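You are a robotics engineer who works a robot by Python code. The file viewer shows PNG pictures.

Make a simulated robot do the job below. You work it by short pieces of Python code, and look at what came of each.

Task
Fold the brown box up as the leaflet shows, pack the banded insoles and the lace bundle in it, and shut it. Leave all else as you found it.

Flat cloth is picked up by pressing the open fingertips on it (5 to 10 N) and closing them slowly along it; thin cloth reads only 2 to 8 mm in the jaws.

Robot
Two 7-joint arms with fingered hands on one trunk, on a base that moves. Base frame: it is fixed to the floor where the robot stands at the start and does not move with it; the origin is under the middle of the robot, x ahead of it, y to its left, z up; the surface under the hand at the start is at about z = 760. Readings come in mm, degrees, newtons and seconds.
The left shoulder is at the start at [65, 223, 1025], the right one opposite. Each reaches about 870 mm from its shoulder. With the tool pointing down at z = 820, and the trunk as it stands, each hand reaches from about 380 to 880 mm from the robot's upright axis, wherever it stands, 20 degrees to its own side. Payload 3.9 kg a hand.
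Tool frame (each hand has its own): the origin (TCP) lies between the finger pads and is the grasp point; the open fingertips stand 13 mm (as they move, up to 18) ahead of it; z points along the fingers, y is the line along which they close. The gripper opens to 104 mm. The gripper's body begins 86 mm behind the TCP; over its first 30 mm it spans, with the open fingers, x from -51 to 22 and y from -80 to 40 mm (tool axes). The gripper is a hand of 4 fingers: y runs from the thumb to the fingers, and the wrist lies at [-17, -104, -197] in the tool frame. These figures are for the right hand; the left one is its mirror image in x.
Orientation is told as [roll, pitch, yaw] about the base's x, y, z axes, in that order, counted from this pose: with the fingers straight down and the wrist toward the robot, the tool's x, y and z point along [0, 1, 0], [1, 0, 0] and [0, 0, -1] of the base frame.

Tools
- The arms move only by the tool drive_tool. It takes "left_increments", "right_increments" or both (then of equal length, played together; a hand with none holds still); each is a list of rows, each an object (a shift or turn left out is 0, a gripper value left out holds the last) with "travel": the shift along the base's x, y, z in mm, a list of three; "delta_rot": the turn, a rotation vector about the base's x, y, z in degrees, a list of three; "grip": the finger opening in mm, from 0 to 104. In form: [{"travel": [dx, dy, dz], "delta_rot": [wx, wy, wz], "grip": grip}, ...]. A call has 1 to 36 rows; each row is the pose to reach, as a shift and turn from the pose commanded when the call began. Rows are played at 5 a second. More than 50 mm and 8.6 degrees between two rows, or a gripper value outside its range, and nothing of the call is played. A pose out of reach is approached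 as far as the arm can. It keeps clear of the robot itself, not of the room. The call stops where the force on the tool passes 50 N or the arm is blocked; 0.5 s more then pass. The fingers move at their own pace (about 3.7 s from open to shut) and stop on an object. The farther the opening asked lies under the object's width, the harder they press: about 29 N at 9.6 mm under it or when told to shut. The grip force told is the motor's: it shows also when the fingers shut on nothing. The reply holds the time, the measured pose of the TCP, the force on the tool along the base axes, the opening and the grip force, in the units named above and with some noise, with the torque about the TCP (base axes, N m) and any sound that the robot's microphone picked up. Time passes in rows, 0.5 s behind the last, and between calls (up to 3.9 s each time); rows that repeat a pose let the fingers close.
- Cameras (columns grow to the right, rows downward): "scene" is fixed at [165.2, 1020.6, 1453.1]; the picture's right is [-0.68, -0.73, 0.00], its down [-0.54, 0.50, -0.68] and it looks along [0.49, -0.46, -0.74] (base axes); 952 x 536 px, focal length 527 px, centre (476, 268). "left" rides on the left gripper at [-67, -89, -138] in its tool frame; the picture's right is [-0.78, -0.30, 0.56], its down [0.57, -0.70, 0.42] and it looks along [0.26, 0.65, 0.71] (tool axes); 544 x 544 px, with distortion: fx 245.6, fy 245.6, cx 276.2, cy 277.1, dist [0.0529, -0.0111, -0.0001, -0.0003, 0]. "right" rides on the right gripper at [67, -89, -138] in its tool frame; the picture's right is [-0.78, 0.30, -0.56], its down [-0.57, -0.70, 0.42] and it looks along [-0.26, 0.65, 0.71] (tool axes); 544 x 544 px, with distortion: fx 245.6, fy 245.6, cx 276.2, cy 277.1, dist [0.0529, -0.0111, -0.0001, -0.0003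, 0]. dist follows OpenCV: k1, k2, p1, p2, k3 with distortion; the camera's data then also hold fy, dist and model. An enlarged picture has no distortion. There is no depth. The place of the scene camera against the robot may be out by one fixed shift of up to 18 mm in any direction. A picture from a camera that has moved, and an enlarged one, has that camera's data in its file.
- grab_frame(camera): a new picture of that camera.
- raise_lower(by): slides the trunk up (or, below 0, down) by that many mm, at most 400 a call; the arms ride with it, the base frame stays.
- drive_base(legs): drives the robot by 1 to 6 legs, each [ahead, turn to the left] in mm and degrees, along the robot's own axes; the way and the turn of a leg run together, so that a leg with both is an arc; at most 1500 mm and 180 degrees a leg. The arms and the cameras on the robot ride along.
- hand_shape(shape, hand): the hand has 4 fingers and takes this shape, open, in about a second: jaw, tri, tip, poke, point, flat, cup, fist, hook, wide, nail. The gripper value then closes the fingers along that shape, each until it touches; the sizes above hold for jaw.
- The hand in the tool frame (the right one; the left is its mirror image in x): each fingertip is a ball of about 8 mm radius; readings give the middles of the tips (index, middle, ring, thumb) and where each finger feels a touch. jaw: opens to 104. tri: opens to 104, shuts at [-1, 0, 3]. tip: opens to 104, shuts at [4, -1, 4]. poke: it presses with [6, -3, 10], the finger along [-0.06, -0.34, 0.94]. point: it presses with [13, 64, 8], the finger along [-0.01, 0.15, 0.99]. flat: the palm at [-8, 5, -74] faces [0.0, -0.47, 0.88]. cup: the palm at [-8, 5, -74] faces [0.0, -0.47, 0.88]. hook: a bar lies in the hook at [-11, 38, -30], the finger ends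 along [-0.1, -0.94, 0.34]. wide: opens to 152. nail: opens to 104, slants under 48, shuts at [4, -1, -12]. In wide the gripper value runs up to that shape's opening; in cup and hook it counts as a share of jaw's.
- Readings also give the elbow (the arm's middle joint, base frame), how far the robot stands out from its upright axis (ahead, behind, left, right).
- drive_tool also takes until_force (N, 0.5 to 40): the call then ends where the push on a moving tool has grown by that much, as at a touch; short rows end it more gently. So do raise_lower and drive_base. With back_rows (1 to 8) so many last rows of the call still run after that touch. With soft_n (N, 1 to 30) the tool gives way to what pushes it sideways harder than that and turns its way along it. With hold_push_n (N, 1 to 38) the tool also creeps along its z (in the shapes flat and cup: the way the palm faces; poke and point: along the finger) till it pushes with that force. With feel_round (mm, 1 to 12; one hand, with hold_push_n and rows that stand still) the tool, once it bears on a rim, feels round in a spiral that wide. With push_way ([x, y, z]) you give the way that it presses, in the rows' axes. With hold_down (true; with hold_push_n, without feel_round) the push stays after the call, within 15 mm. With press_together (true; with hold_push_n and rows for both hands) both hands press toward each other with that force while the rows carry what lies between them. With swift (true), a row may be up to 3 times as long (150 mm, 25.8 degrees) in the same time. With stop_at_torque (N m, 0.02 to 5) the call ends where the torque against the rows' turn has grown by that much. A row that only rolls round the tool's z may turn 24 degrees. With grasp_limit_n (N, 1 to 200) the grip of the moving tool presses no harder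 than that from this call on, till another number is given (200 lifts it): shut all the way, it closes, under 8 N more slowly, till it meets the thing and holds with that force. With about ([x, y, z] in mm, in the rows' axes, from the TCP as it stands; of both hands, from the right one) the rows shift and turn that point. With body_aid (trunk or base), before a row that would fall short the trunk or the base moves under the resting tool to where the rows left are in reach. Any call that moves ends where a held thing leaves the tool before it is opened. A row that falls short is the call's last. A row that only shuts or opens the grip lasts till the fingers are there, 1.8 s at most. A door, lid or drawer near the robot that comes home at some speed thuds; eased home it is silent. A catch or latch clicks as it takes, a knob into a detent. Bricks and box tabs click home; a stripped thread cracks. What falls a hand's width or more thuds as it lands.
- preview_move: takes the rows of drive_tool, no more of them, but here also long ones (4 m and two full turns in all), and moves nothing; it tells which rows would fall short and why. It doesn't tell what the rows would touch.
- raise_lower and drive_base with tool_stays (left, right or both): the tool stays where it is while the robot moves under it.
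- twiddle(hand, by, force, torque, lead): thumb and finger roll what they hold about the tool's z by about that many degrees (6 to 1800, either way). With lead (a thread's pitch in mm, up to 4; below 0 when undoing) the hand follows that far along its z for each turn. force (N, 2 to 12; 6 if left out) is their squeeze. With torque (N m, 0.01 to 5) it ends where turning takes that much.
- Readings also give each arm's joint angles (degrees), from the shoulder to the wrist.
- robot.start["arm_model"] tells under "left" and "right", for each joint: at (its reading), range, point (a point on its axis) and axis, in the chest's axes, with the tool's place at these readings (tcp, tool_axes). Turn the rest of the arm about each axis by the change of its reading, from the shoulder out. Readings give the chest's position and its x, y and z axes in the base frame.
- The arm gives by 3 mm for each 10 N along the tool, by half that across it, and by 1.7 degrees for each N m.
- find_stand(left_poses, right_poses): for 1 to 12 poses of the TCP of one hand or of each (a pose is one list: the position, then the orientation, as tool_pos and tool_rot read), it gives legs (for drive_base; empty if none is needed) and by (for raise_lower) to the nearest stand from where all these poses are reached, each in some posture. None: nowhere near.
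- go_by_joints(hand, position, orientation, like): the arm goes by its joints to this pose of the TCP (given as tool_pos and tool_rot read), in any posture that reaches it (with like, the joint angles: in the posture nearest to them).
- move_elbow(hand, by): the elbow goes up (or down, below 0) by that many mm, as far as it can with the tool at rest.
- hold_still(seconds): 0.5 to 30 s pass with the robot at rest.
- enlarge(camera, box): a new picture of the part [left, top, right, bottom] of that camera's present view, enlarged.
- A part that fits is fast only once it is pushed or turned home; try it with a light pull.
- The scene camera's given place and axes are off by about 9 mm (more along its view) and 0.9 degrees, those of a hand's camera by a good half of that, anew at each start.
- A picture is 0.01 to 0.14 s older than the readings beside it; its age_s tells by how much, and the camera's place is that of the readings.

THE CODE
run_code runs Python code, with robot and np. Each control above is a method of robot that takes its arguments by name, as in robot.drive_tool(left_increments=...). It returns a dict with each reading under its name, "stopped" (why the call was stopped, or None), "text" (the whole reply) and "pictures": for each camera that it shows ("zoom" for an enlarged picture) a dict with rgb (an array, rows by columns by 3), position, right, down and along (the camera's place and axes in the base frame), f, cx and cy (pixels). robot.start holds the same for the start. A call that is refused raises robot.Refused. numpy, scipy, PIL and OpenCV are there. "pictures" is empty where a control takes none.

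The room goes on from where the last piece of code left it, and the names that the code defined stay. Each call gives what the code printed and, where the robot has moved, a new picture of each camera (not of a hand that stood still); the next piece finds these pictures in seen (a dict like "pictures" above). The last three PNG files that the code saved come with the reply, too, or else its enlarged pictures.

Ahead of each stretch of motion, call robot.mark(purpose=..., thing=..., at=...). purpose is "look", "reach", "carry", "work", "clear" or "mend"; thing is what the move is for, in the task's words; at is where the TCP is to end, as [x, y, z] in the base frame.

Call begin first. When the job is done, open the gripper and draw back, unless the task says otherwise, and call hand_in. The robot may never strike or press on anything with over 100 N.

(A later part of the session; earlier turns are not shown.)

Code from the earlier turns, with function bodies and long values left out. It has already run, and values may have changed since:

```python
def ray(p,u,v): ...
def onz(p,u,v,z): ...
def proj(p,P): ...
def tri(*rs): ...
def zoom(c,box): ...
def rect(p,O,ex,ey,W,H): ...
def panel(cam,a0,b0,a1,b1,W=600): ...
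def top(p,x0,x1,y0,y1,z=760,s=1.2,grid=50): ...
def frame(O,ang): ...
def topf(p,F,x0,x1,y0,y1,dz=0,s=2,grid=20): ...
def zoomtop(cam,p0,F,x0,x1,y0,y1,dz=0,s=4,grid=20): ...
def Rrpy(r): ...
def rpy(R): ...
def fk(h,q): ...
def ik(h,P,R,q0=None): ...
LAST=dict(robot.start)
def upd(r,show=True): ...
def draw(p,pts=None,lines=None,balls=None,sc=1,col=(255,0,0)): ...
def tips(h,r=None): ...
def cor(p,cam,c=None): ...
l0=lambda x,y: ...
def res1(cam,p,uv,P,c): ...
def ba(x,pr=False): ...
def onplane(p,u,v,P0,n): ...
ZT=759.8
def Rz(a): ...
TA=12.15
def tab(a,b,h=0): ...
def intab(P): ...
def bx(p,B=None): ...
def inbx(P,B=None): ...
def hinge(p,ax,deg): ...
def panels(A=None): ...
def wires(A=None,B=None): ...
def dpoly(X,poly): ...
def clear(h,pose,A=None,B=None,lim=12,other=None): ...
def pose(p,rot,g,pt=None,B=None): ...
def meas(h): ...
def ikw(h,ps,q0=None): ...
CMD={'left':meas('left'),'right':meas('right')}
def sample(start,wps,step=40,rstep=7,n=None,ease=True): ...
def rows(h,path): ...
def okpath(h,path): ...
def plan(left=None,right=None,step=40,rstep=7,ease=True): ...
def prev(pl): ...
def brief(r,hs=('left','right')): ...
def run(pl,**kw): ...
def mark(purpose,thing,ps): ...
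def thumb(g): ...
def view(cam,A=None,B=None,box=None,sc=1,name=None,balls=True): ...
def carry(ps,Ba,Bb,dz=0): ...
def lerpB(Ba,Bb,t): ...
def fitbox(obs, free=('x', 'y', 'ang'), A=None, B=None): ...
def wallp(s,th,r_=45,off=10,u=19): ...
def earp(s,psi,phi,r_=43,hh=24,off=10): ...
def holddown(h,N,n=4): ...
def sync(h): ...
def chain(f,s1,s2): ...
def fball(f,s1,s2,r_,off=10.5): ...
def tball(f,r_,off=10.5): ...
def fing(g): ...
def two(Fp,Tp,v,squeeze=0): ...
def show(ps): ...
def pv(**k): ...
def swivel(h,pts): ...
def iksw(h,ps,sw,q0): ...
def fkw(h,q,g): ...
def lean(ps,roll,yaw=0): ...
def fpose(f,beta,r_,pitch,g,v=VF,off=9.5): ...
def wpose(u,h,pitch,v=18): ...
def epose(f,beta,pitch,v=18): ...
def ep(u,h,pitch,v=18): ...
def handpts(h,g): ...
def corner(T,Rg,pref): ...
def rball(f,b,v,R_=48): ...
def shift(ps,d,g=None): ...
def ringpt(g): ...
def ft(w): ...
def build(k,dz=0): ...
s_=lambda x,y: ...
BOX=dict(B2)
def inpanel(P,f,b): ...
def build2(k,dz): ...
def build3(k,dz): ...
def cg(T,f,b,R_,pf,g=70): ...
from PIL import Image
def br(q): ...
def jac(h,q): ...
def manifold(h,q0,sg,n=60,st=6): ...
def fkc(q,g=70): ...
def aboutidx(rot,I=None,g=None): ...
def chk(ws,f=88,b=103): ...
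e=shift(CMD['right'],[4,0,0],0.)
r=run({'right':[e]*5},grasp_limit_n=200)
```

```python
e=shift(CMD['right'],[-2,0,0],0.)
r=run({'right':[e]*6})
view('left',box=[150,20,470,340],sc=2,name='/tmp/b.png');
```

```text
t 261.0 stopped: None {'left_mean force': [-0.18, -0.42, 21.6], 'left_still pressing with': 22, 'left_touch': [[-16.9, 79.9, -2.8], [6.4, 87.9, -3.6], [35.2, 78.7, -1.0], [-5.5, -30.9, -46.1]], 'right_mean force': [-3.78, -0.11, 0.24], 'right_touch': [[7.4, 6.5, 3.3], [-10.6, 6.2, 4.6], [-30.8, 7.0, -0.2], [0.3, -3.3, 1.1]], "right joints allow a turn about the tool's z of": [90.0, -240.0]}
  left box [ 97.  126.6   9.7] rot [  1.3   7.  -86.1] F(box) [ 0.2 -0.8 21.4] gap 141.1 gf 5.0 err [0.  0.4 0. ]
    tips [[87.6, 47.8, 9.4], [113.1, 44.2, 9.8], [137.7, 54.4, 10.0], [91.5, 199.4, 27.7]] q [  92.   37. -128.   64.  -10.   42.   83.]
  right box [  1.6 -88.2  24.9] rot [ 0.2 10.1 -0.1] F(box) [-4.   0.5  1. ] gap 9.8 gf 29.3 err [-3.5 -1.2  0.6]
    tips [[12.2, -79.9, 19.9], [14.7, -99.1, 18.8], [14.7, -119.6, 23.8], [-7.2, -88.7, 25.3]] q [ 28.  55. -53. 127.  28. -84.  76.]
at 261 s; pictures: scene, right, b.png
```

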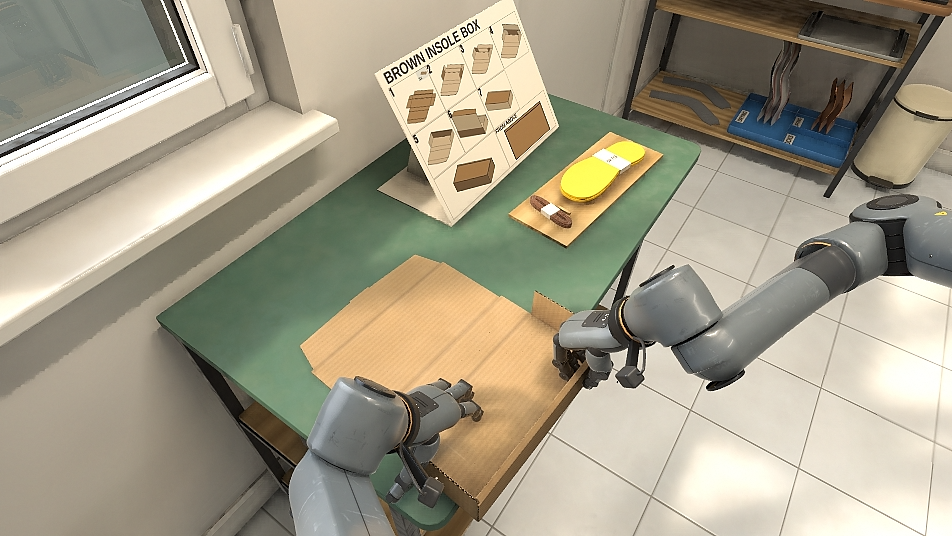

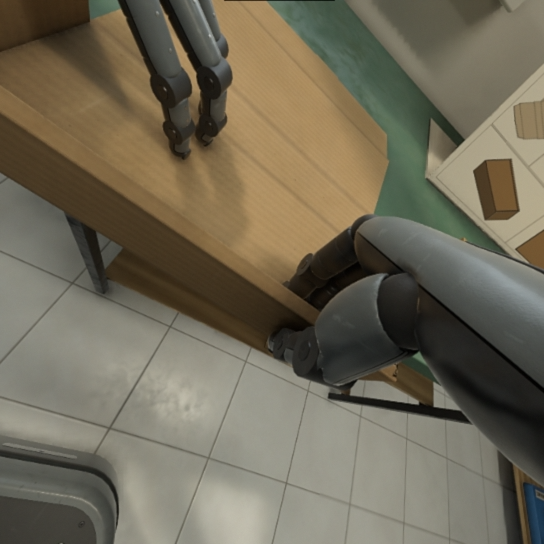

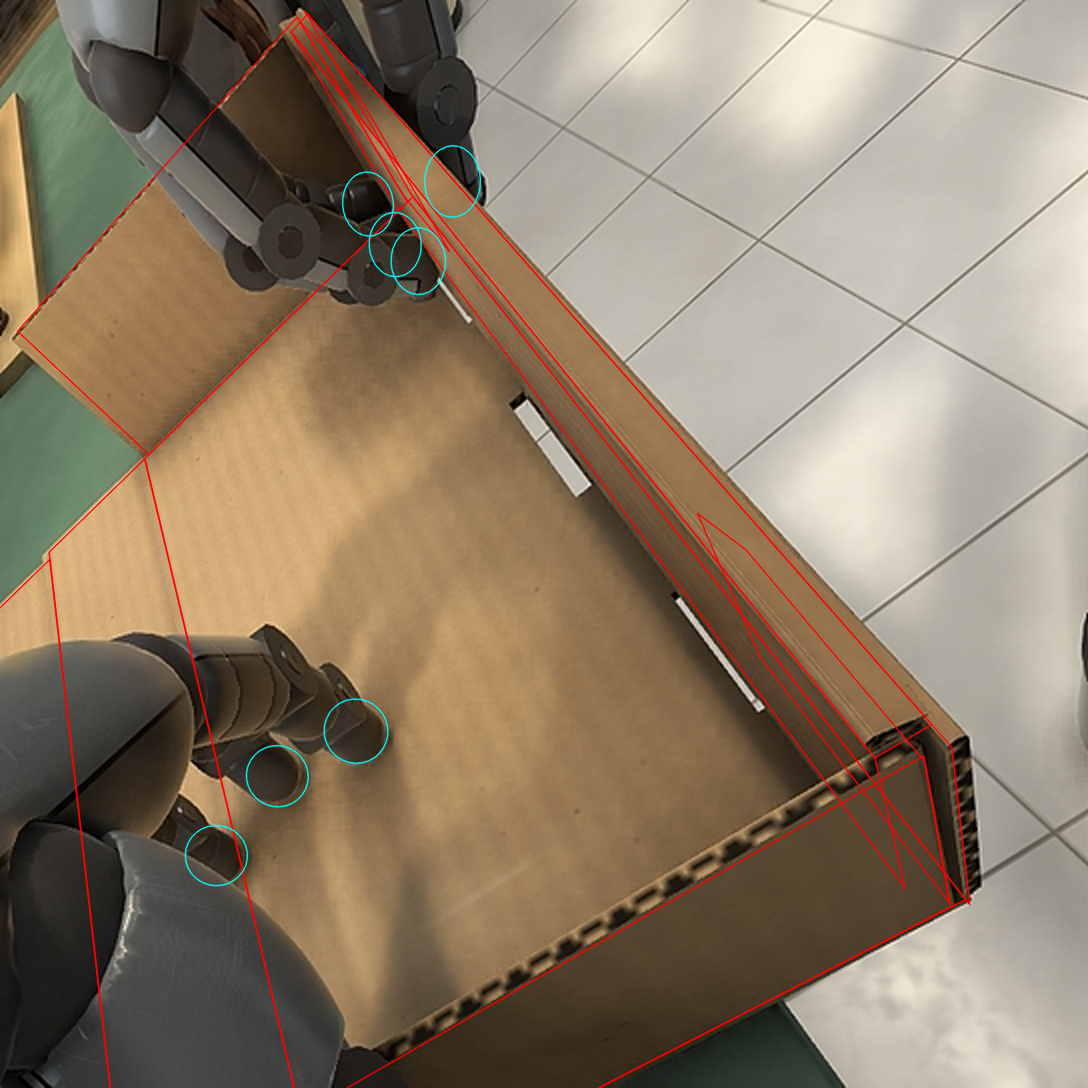

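```python
print([k for k in r.keys()])
p=zoom('left',[335,200,405,270]);Image.fromarray(p['rgb']).resize((1088,1088),Image.LANCZOS).point(lambda x:255*(x/255)**0.6).save('/tmp/a.png')
p=zoom('left',[395,235,485,325]);Image.fromarray(p['rgb']).resize((1088,1088),Image.LANCZOS).point(lambda x:255*(x/255)**0.6).save('/tmp/b.png')
p=zoom('scene',[440,380,600,530]);Image.fromarray(p['rgb']).resize((1904,1072),Image.LANCZOS).point(lambda x:255*(x/255)**0.7).save('/tmp/c.png')
```

```text
['stopped', 'text', 'clock', 'left_tool_pos', 'left_tool_rot', 'left_ft_force', 'left_mean force', 'left_still pressing with', 'left_ft_torque', 'left_finger_gap', 'left_grasp_force', 'left_shape', 'left_fingertips', 'left_touch', 'left_joint angles', 'left_elbow', 'right_tool_pos', 'right_tool_rot', 'right_ft_force', 'right_mean force', 'right_ft_torque', 'right_finger_gap', 'right_grasp_force', 'right_shape', 'right_fingertips', 'right_touch', 'right_joint angles', 'right_elbow', "right joints allow a turn about the tool's z of", 'trunk travel left (down, up)', 'robot x, y, heading', 'stands out', 'chest position', 'chest axes', 'pictures']
at 261 s; pictures: a.png, b.png, c.png
```

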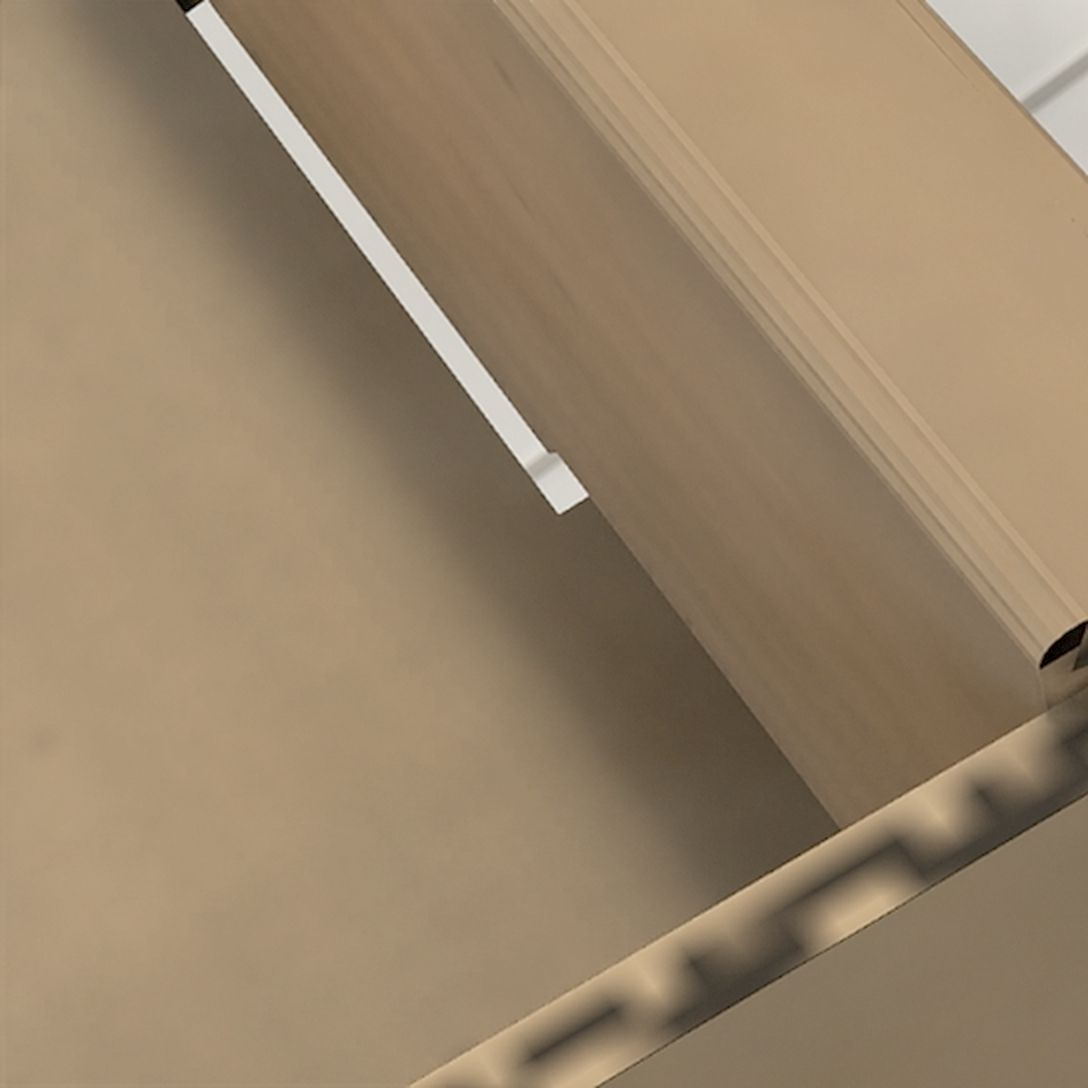

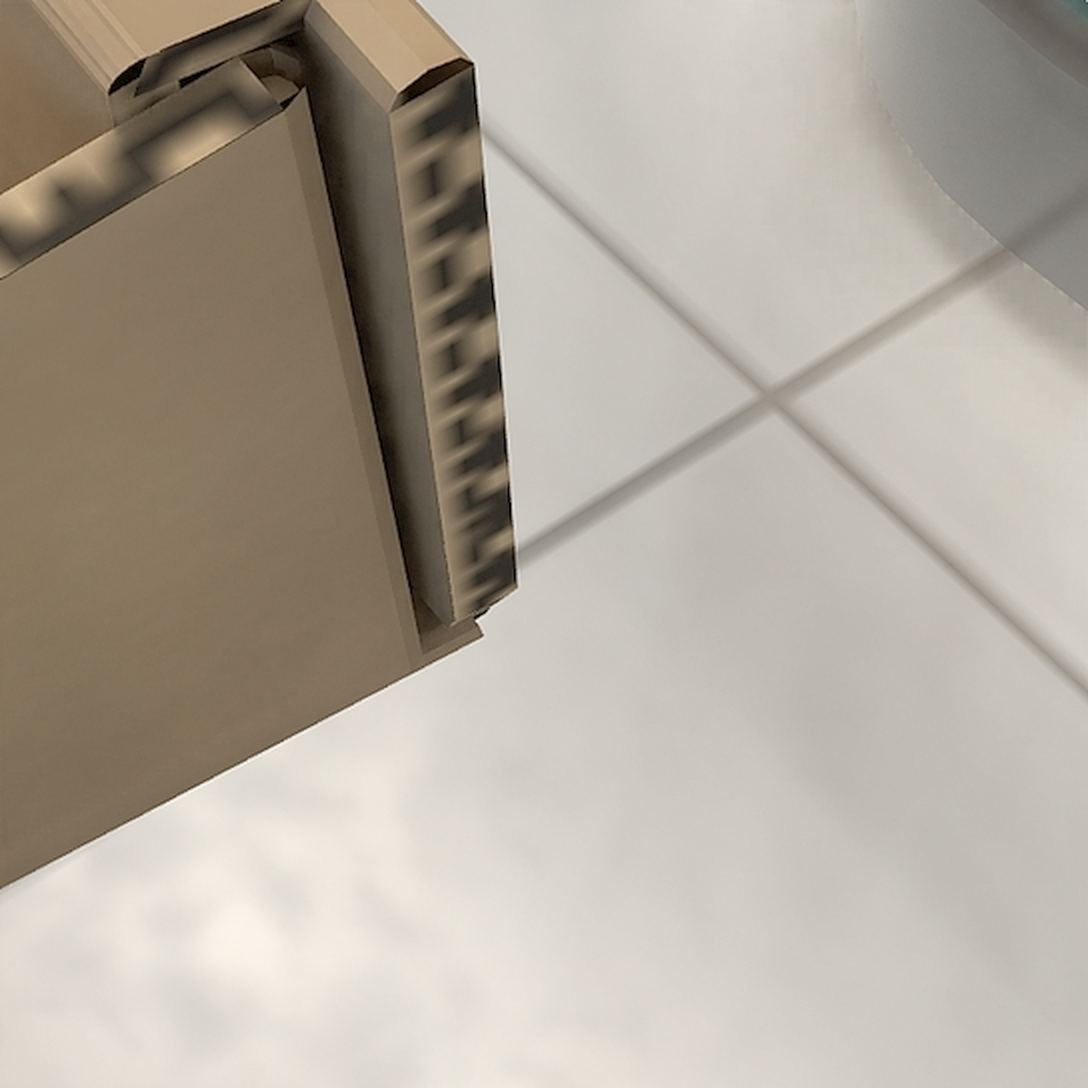

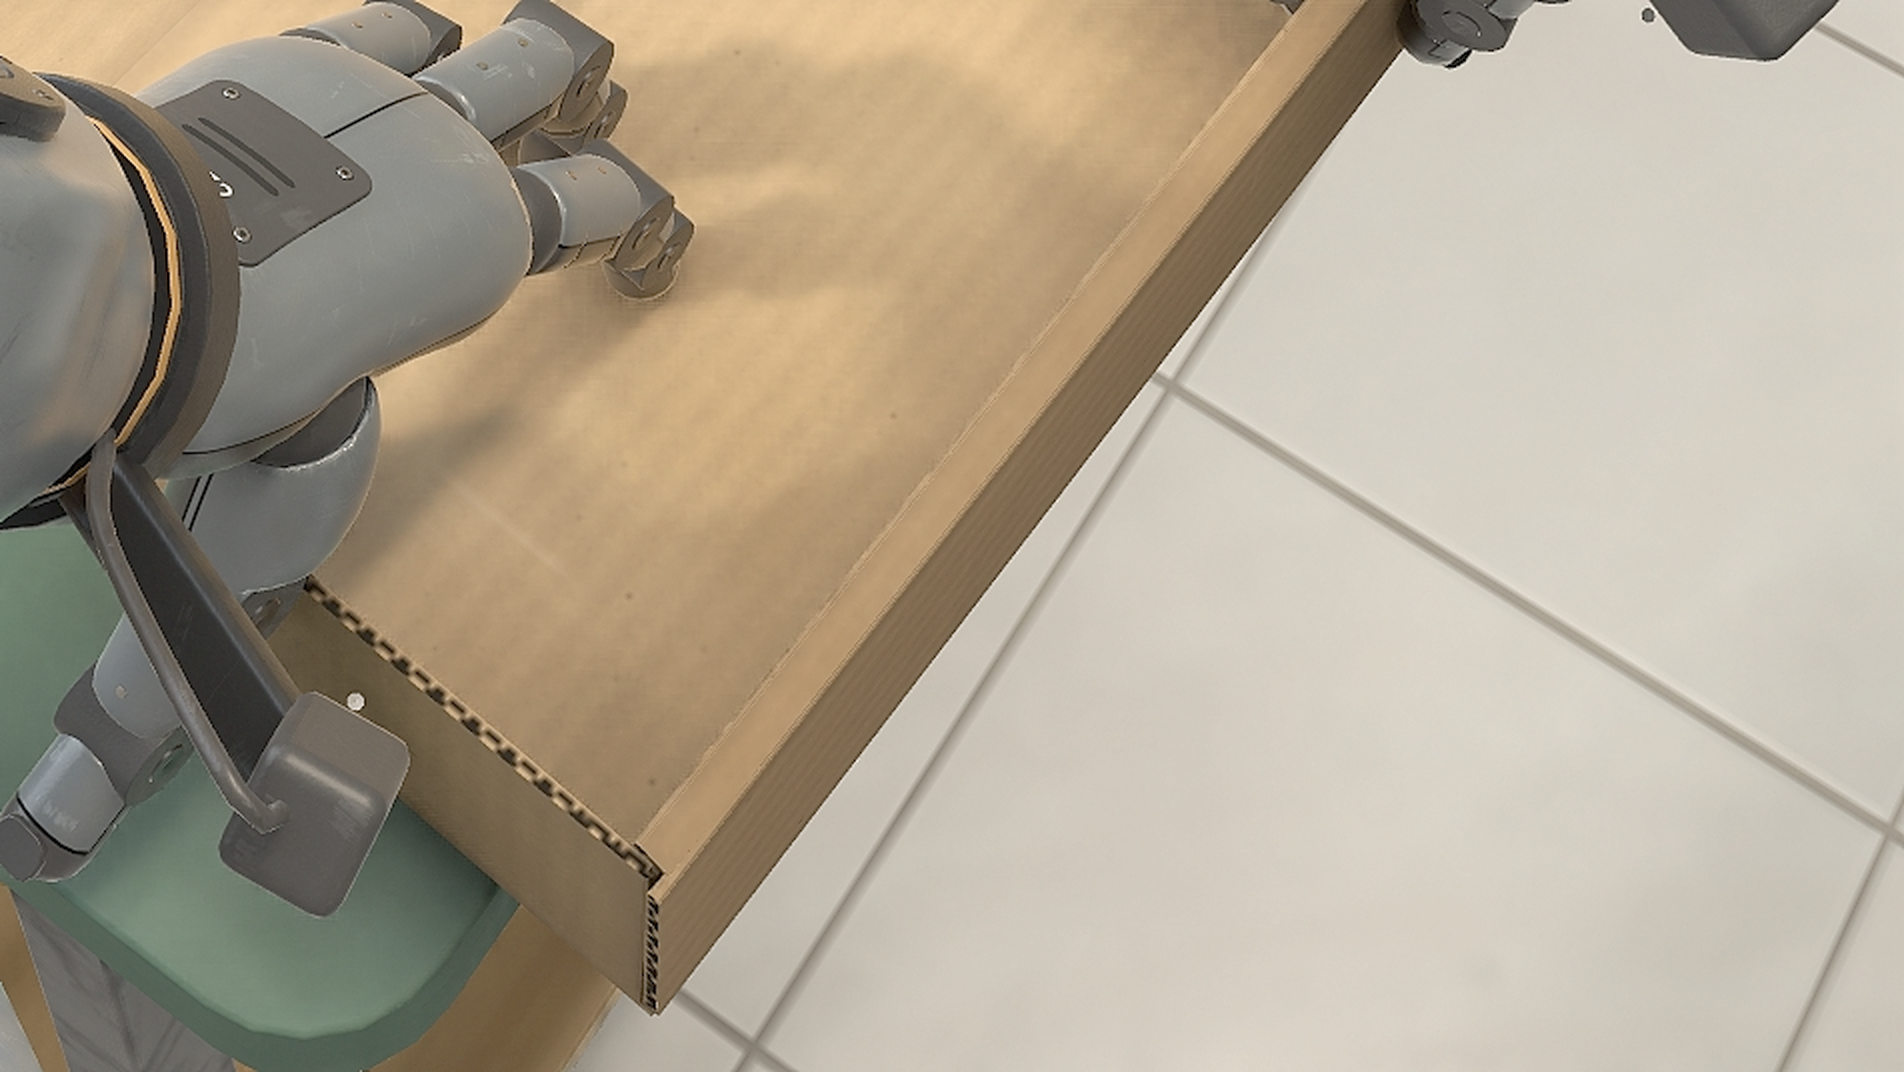

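```python
sync('right')
Lup=shift(CMD['left'],[0,0,100])
mark('clear','brown box',shift(Lup,[0,0,-12]))
r=run(plan(left=[Lup],step=25));sync('left')
B2=dict(O=tab(15,-105),ang=TA)
g0=CMD['right'];Bm=lambda s:dict(O=BOX['O']*(1-s)+B2['O']*s,ang=BOX['ang']*(1-s)+B2['ang']*s)
W=[carry(g0,BOX,Bm(.15),3),carry(g0,BOX,Bm(.88),3),carry(g0,BOX,B2,0)]
print(pv(right=W),clear('left',CMD['left'],B=B2,other=W[-1]))
if inbx(tips('left'))[:,2].min()>80:
    mark('carry','brown box',W[-1]);r=run(plan(right=W,step=14));BOX=B2;brief(r)
view('scene',box=[240,200,640,500],sc=2,name='/tmp/a.png');view('left',sc=2,name='/tmp/b.png');
```

```text
t 262.1 stopped: stopped in row 4 (left hand): the held thing left the tool; the commanded pose is now the measured one {'right_touch': [[8.2, 8.3, 4.1], [-10.9, 7.9, 5.1], [-31.3, 8.2, 0.2], [0.0, -2.7, 0.1]], "left joints allow a turn about the tool's z of": [50.0, -40.0], 'stopped in row 4 (left hand)': 'the held thing left the tool; the commanded pose is now the measured one'}
  left box [ 92.9 130.   47.2] rot [  0.4  10.7 -86.3] F(box) [ 0.1 -0.3  0.1] gap 137.6 gf 0.0 err [0. 0. 0.]
    tips [[83.0, 54.3, 41.3], [108.9, 53.2, 39.9], [134.5, 55.5, 43.0], [88.0, 205.4, 70.0]] q [  97.   39. -128.   68.  -16.   45.   91.]
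  right box [  6.  -87.2  25.3] rot [ 0.2 10.1 -0.1] F(box) [-0.2 -0.6  2.9] gap 9.8 gf 29.5 err [4.4 1.  0.4]
    tips [[16.6, -78.9, 20.3], [19.1, -98.1, 19.2], [19.1, -118.7, 24.2], [-2.9, -87.7, 25.7]] q [ 28.  55. -53. 127.  28. -84.  76.]
6/1 every row is in reach ['strip-index1 12', 'inner-index1 12', 'HAND-index 19']
at 262 s; pictures: scene, right, left, a.png, b.png
```

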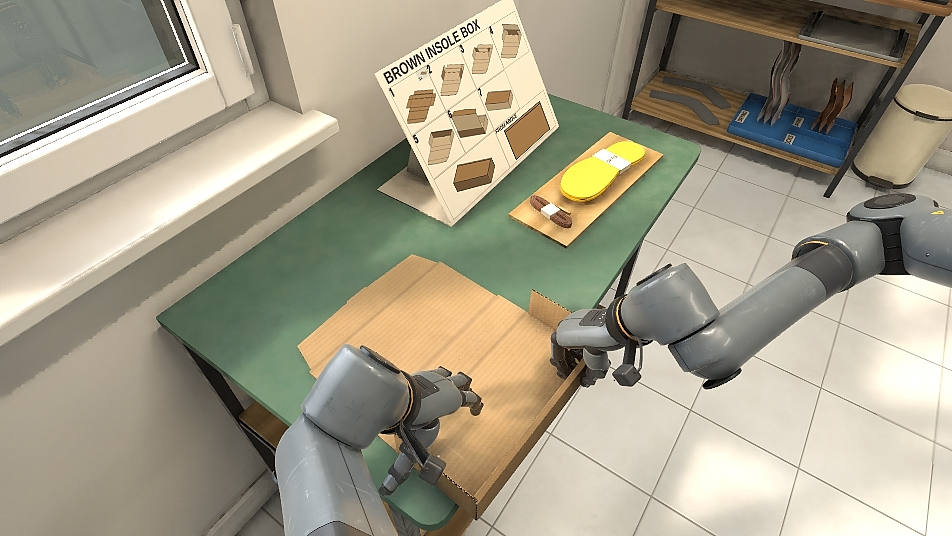

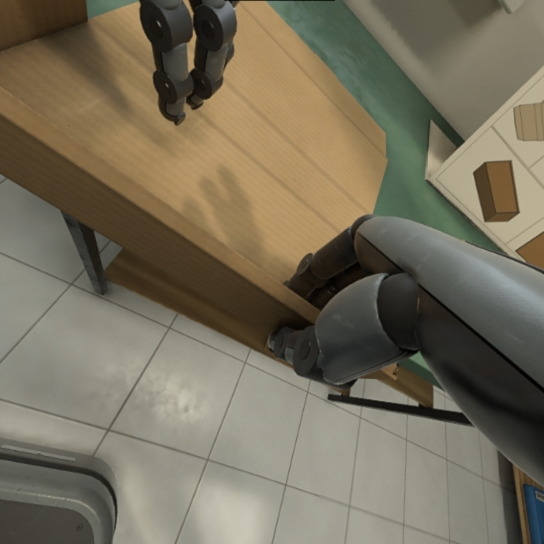

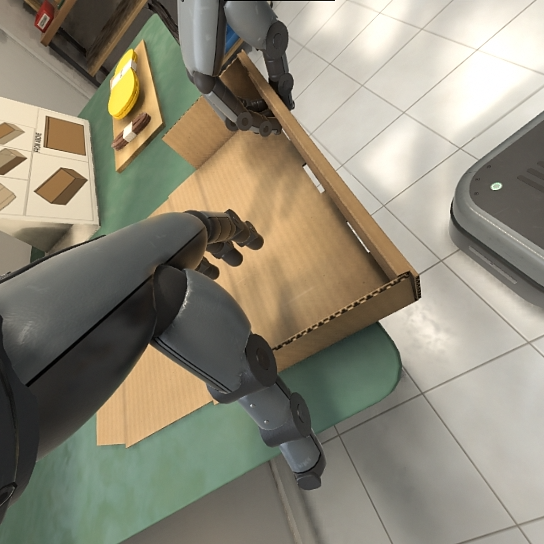

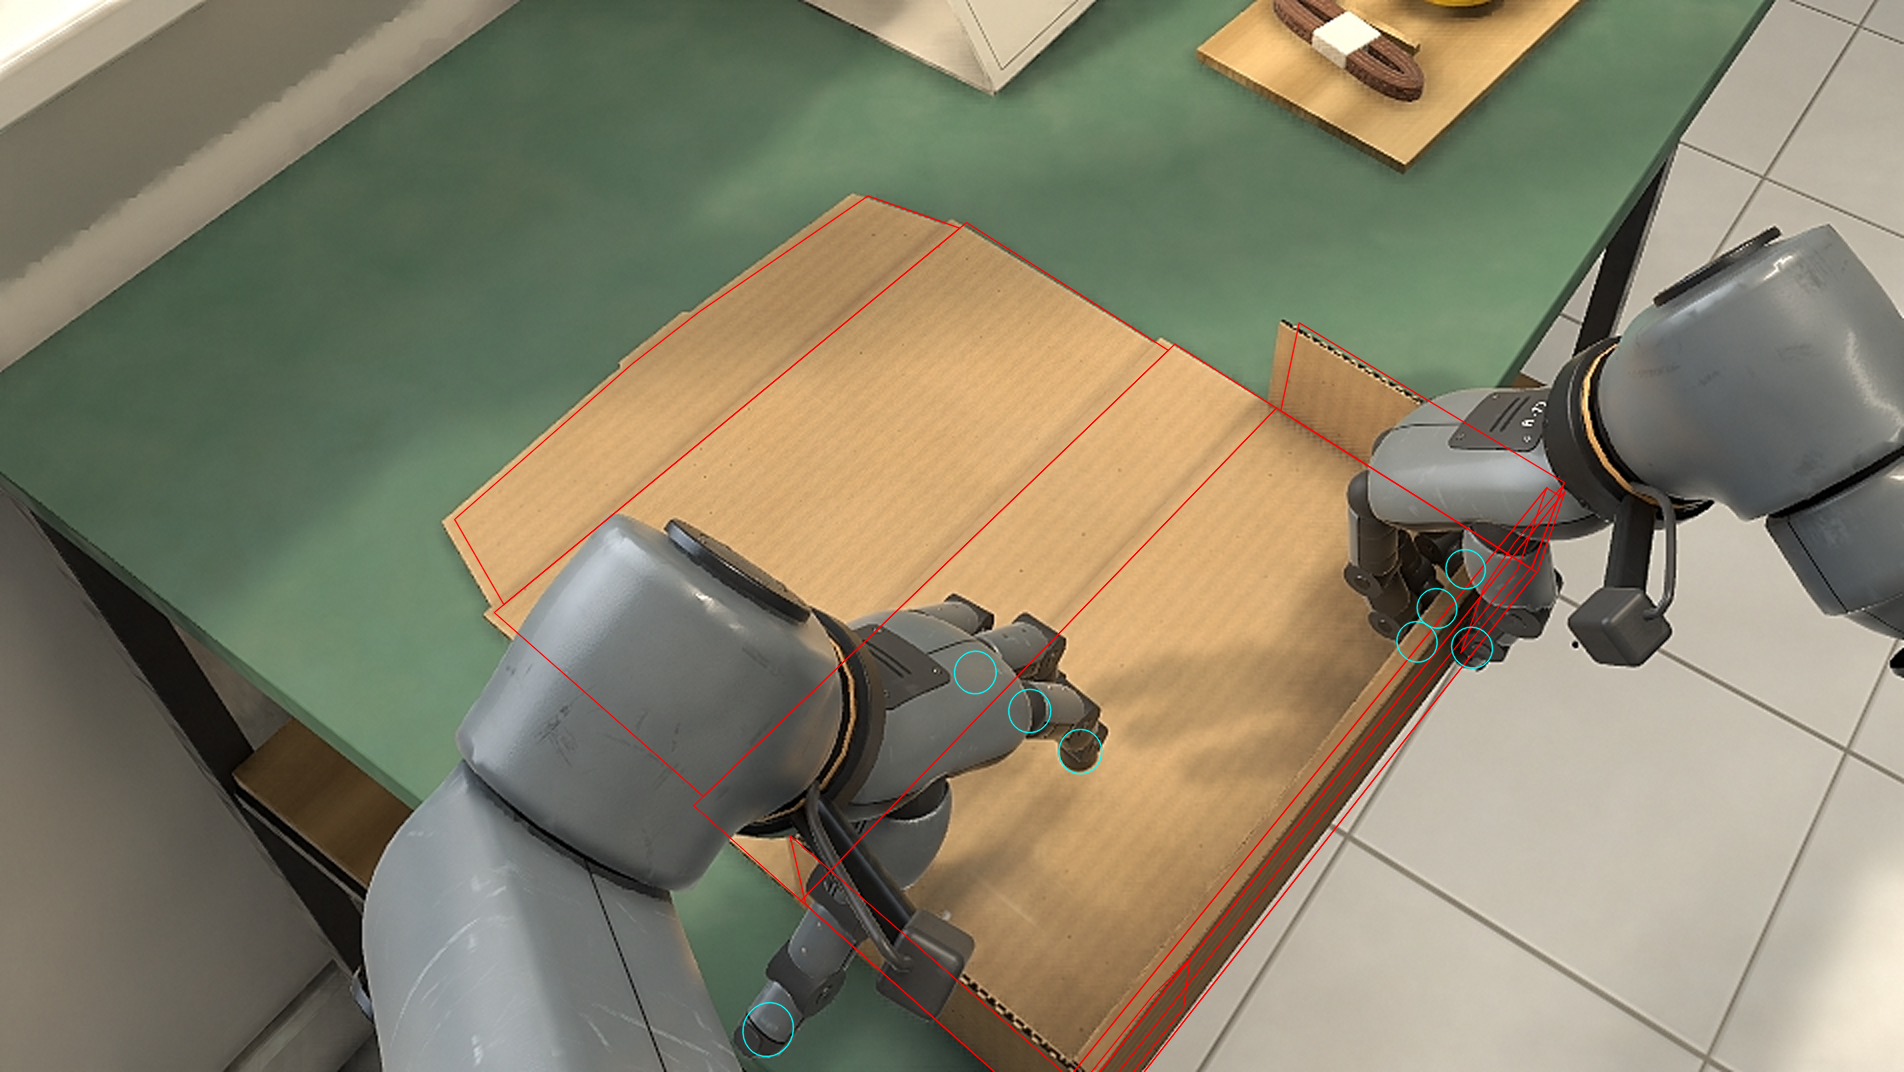

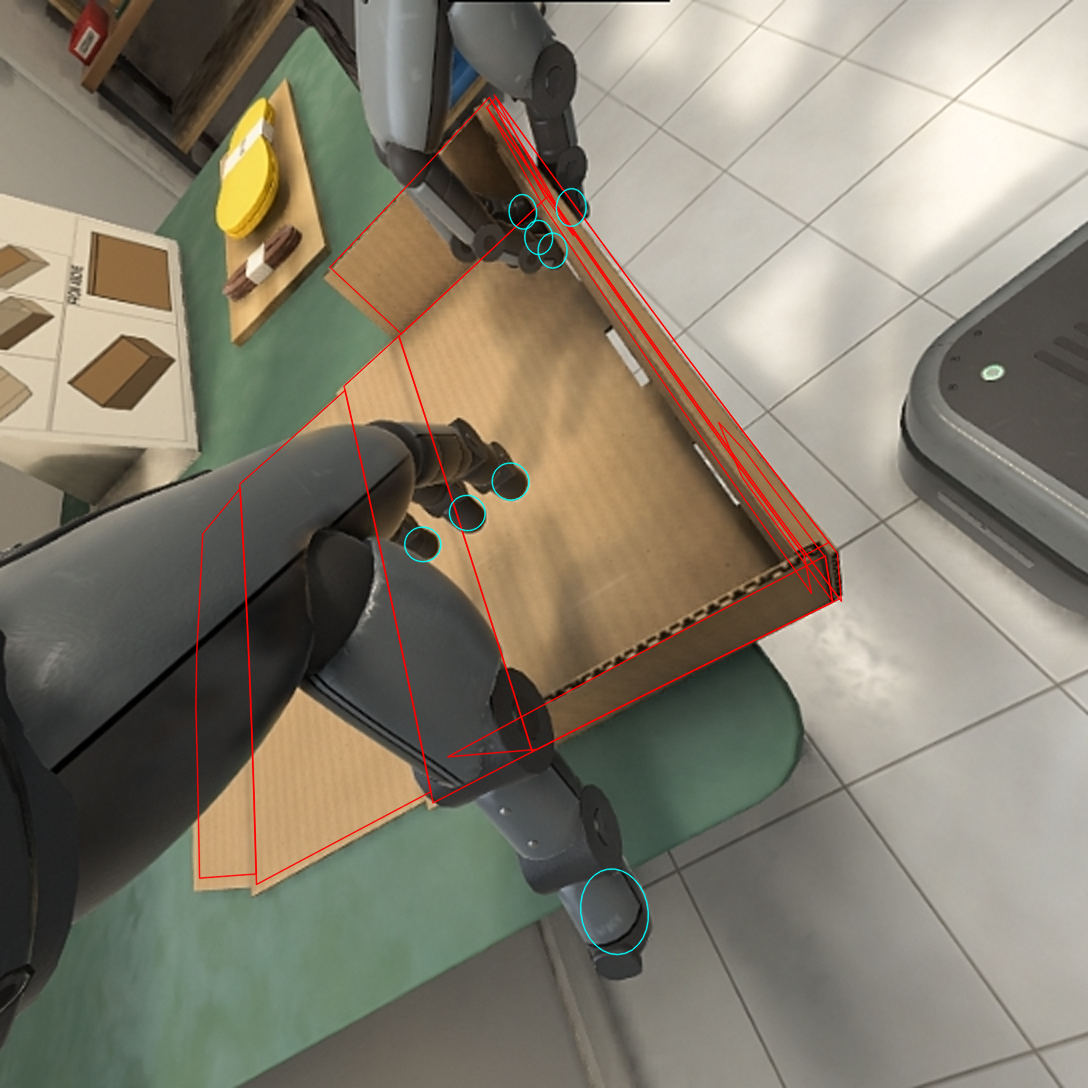

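```python
BOX=dict(O=bx([4.4,0.8,0]),ang=BOX['ang']+0.2);sync('right')
g0=CMD['right'];Bm=lambda s:dict(O=BOX['O']*(1-s)+B2['O']*s,ang=BOX['ang']*(1-s)+B2['ang']*s)
W=[carry(g0,BOX,Bm(.15),2.5),carry(g0,BOX,Bm(.88),2.5),carry(g0,BOX,B2,0)]
LI=np.array(LAST['left_fingertips'][0])
L1=pose([6,45,105],[0,8,-88],138.,LI,B2)
WL=[shift(CMD['left'],[-3,18,36]),L1]
print(pv(left=WL,right=W,step=14),clear('left',L1,B=B2,other=W[-1]))
mark('carry','brown box',W[-1]);r=run(plan(left=WL,right=W,step=14));BOX=B2;brief(r)
view('scene',box=[200,180,600,480],sc=2,name='/tmp/a.png');view('left',sc=2,name='/tmp/b.png');
```

```text
11/1 every row is in reach []
t 265.5 stopped: None {'right_touch': [[7.5, 9.3, 5.2], [-10.6, 6.8, 5.3], [-30.7, 5.3, -0.1], [1.5, -2.0, 0.5]], "left joints allow a turn about the tool's z of": [290.0, -40.0], "right joints allow a turn about the tool's z of": [110.0, -170.0]}
  left box [ 59.3 214.1 108.6] rot [  0.1   8.1 -83.5] F(box) [ 0.1 -0.   0.2] gap 137.6 gf 0.0 err [0.2 0.5 1.3]
    tips [[53.1, 137.8, 106.2], [79.0, 137.9, 104.8], [104.5, 141.6, 107.7], [50.7, 290.2, 128.0]] q [ 101.   59. -126.   80.  -22.   49.   91.]
  right box [56.6  3.4 26.2] rot [0.1 9.7 4.1] F(box) [ 0.1 -0.1  0.2] gap 8.8 gf 29.1 err [-3.  -0.9  0.9]
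    tips [[68.7, 12.4, 20.4], [70.3, -6.4, 20.3], [70.6, -25.6, 24.9], [49.8, 4.0, 25.7]] q [ 41.  38. -58. 109.  29. -85.  72.]
t 265.5 stopped: None {'right_touch': [[7.5, 9.3, 5.2], [-10.6, 6.8, 5.3], [-30.7, 5.3, -0.1], [1.5, -2.0, 0.5]], "left joints allow a turn about the tool's z of": [290.0, -40.0], "right joints allow a turn about the tool's z of": [110.0, -170.0]}
  left box [ 18.4 121.  108.6] rot [  0.1   8.1 -88.2] F(box) [ 0.1 -0.   0.2] gap 137.6 gf 0.0 err [0.3 0.4 1.3]
    tips [[5.9, 45.5, 106.2], [31.8, 43.5, 104.8], [57.4, 45.0, 107.7], [16.2, 197.5, 128.0]] q [ 101.   59. -126.   80.  -22.   49.   91.]
  right box [ -1.8 -88.7  26.2] rot [ 0.1  9.7 -0.7] F(box) [ 0.1 -0.1  0.2] gap 8.8 gf 29.1 err [-3.1 -0.7  0.9]
    tips [[11.0, -80.8, 20.4], [11.1, -99.7, 20.3], [9.7, -118.8, 24.9], [-8.4, -87.5, 25.7]] q [ 41.  38. -58. 109.  29. -85.  72.]
at 266 s; pictures: scene, right, left, a.png, b.png
```

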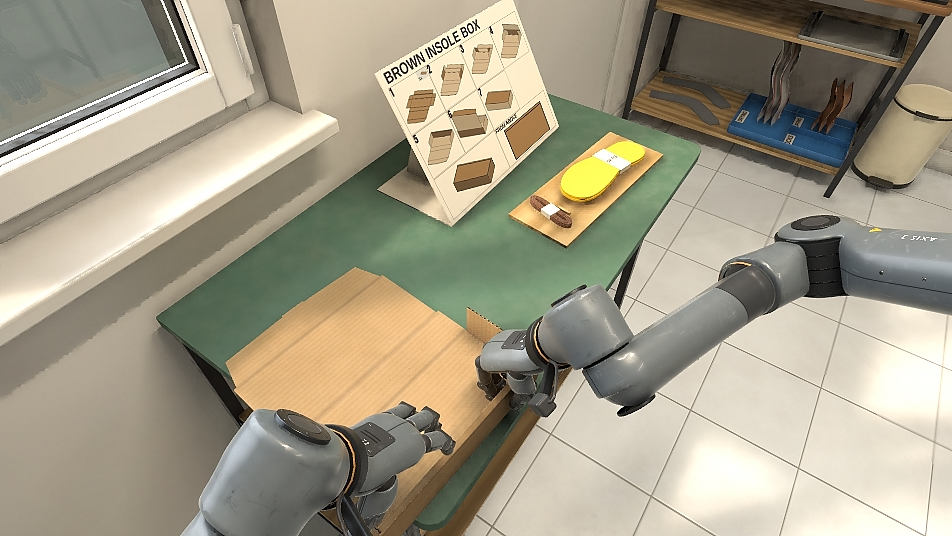

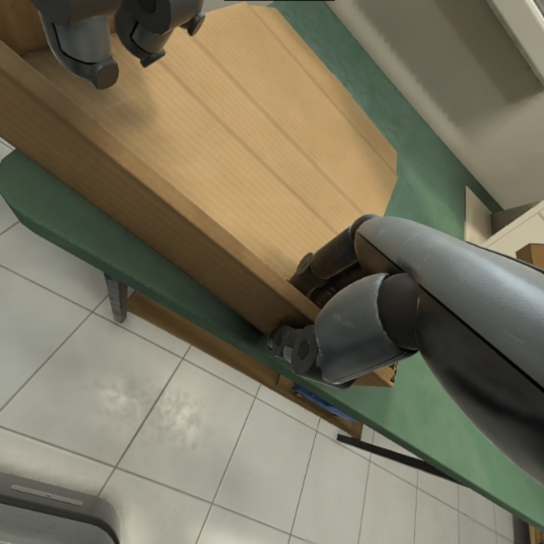

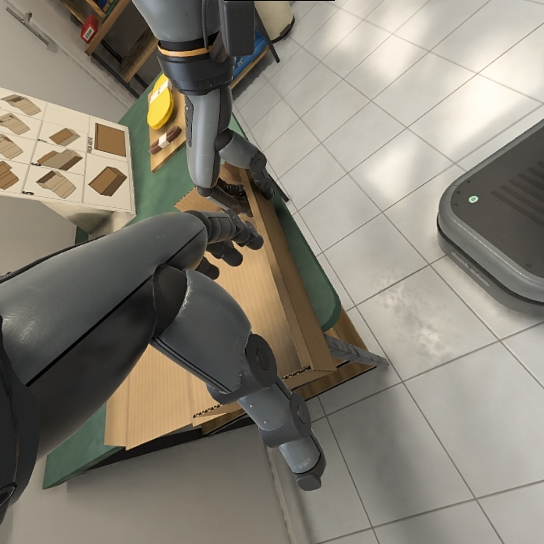

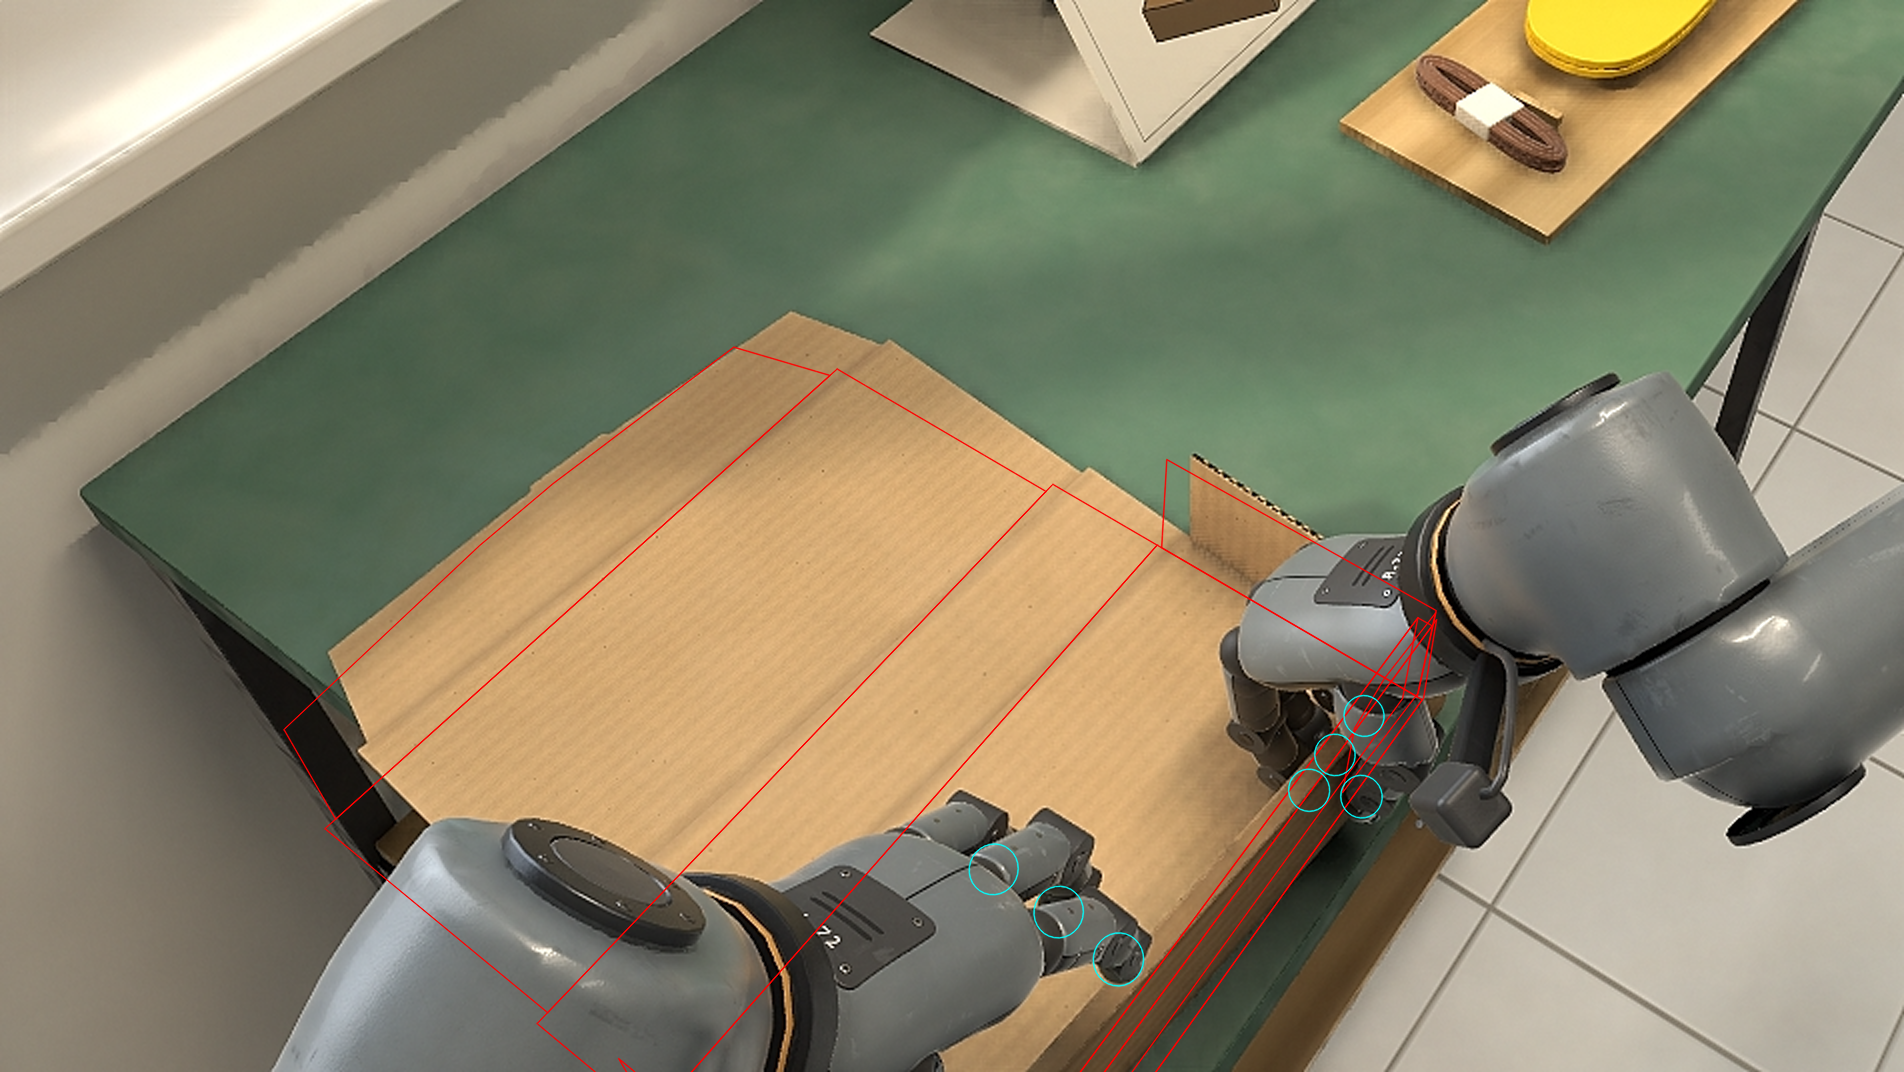

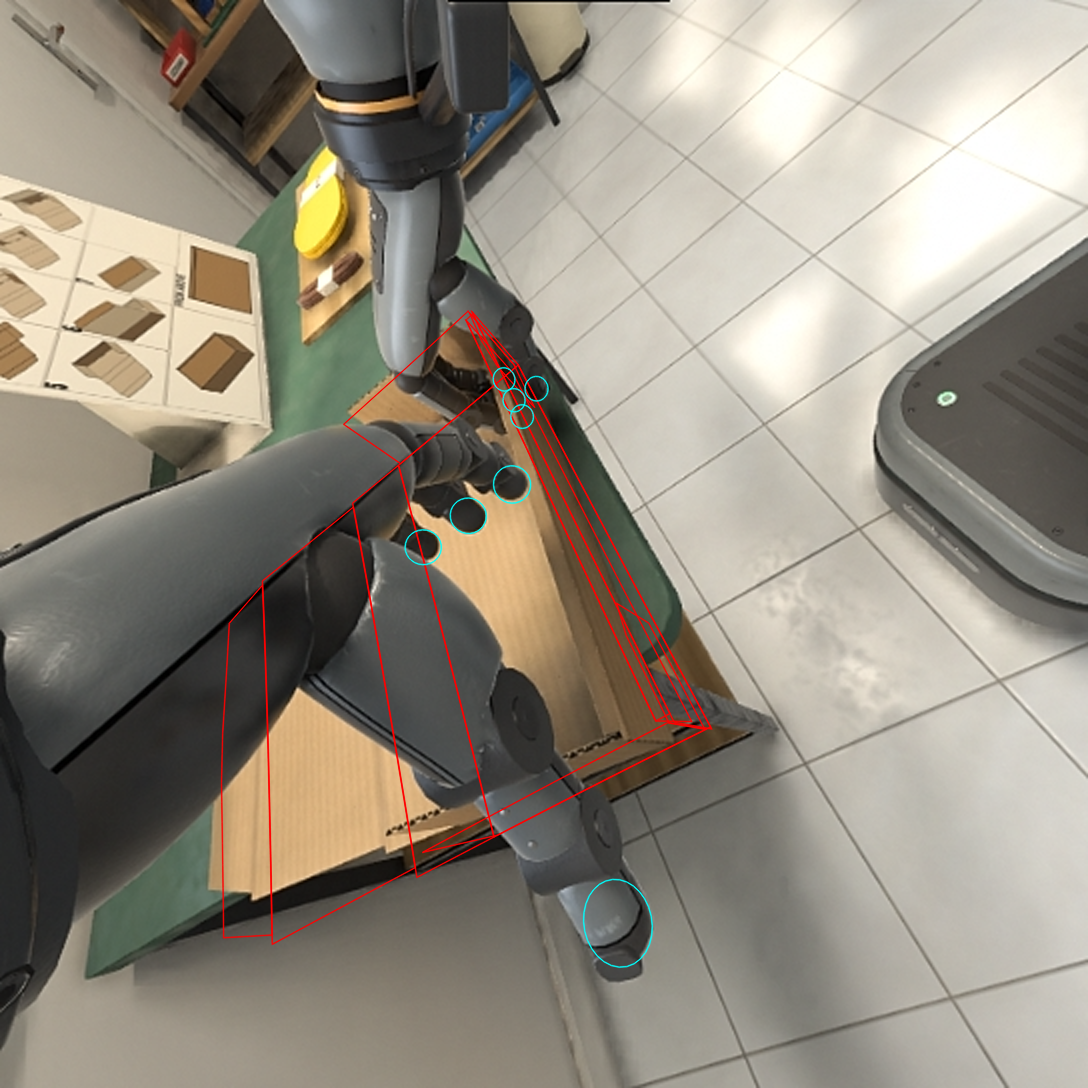

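```python
pS=cor(zoom('scene',[200,180,600,480]),'scene');pL=cor(robot.grab_frame(camera='left')['pictures']['left'],'left')
h2=lambda u,v:((u+.5)/2-.5,(v+.5)/2-.5)
obs=[(pS,h2(329,653),'flap',1),(pS,h2(791,312),'flap',4),(pS,h2(358,750),'lid',1),(pS,h2(889,341),'lid',2),(pS,h2(1088,467),'back',2),(pL,h2(209,889),'flap',1),(pL,h2(254,899),'lid',1)]
A_,B_=fitbox(obs);print(intab(B_['O']),B_['ang']-TA)
for o in obs: print(o[2:],inbx(onz(o[0],*o[1],ZT+2.7),B_))
print(inbx(tips('right'),B_))
print('table edge',[intab(onz(pS,*h2(*q),ZT)).round(1) for q in((82,494),(200,584),(340,690))])
```

```text
fit {'x': np.float64(6.2), 'y': np.float64(0.4), 'ang': np.float64(-5.0)} res [-0.2 -0.7  0.  -0.2  0.1 -0.1  0.1 -0.8  0.7  0.   1.4  0.2 -0.1  1.1]
[  21.2 -105.9    0. ] -5.030636116077725
('flap', 1) [372.6 129.    2.7]
('flap', 4) [ 373.2 -127.6    2.7]
('lid', 1) [323.  147.3   2.7]
('lid', 2) [ 322.4 -145.5    2.7]
('back', 2) [ 195.8 -150.9    2.7]
('flap', 1) [374.6 128.1   2.7]
('lid', 1) [322.  146.4   2.7]
[[  11.8  -79.1   20.4]
 [  13.6  -98.    20.3]
 [  13.9 -117.1   24.9]
 [  -7.   -87.6   25.7]]
table edge [array([566.7,  -0.1,   0. ]), array([480.7,  -0.8,   0. ]), array([387.1,  -1.7,   0. ])]
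at 266 s; pictures: 368_zoom.png
```

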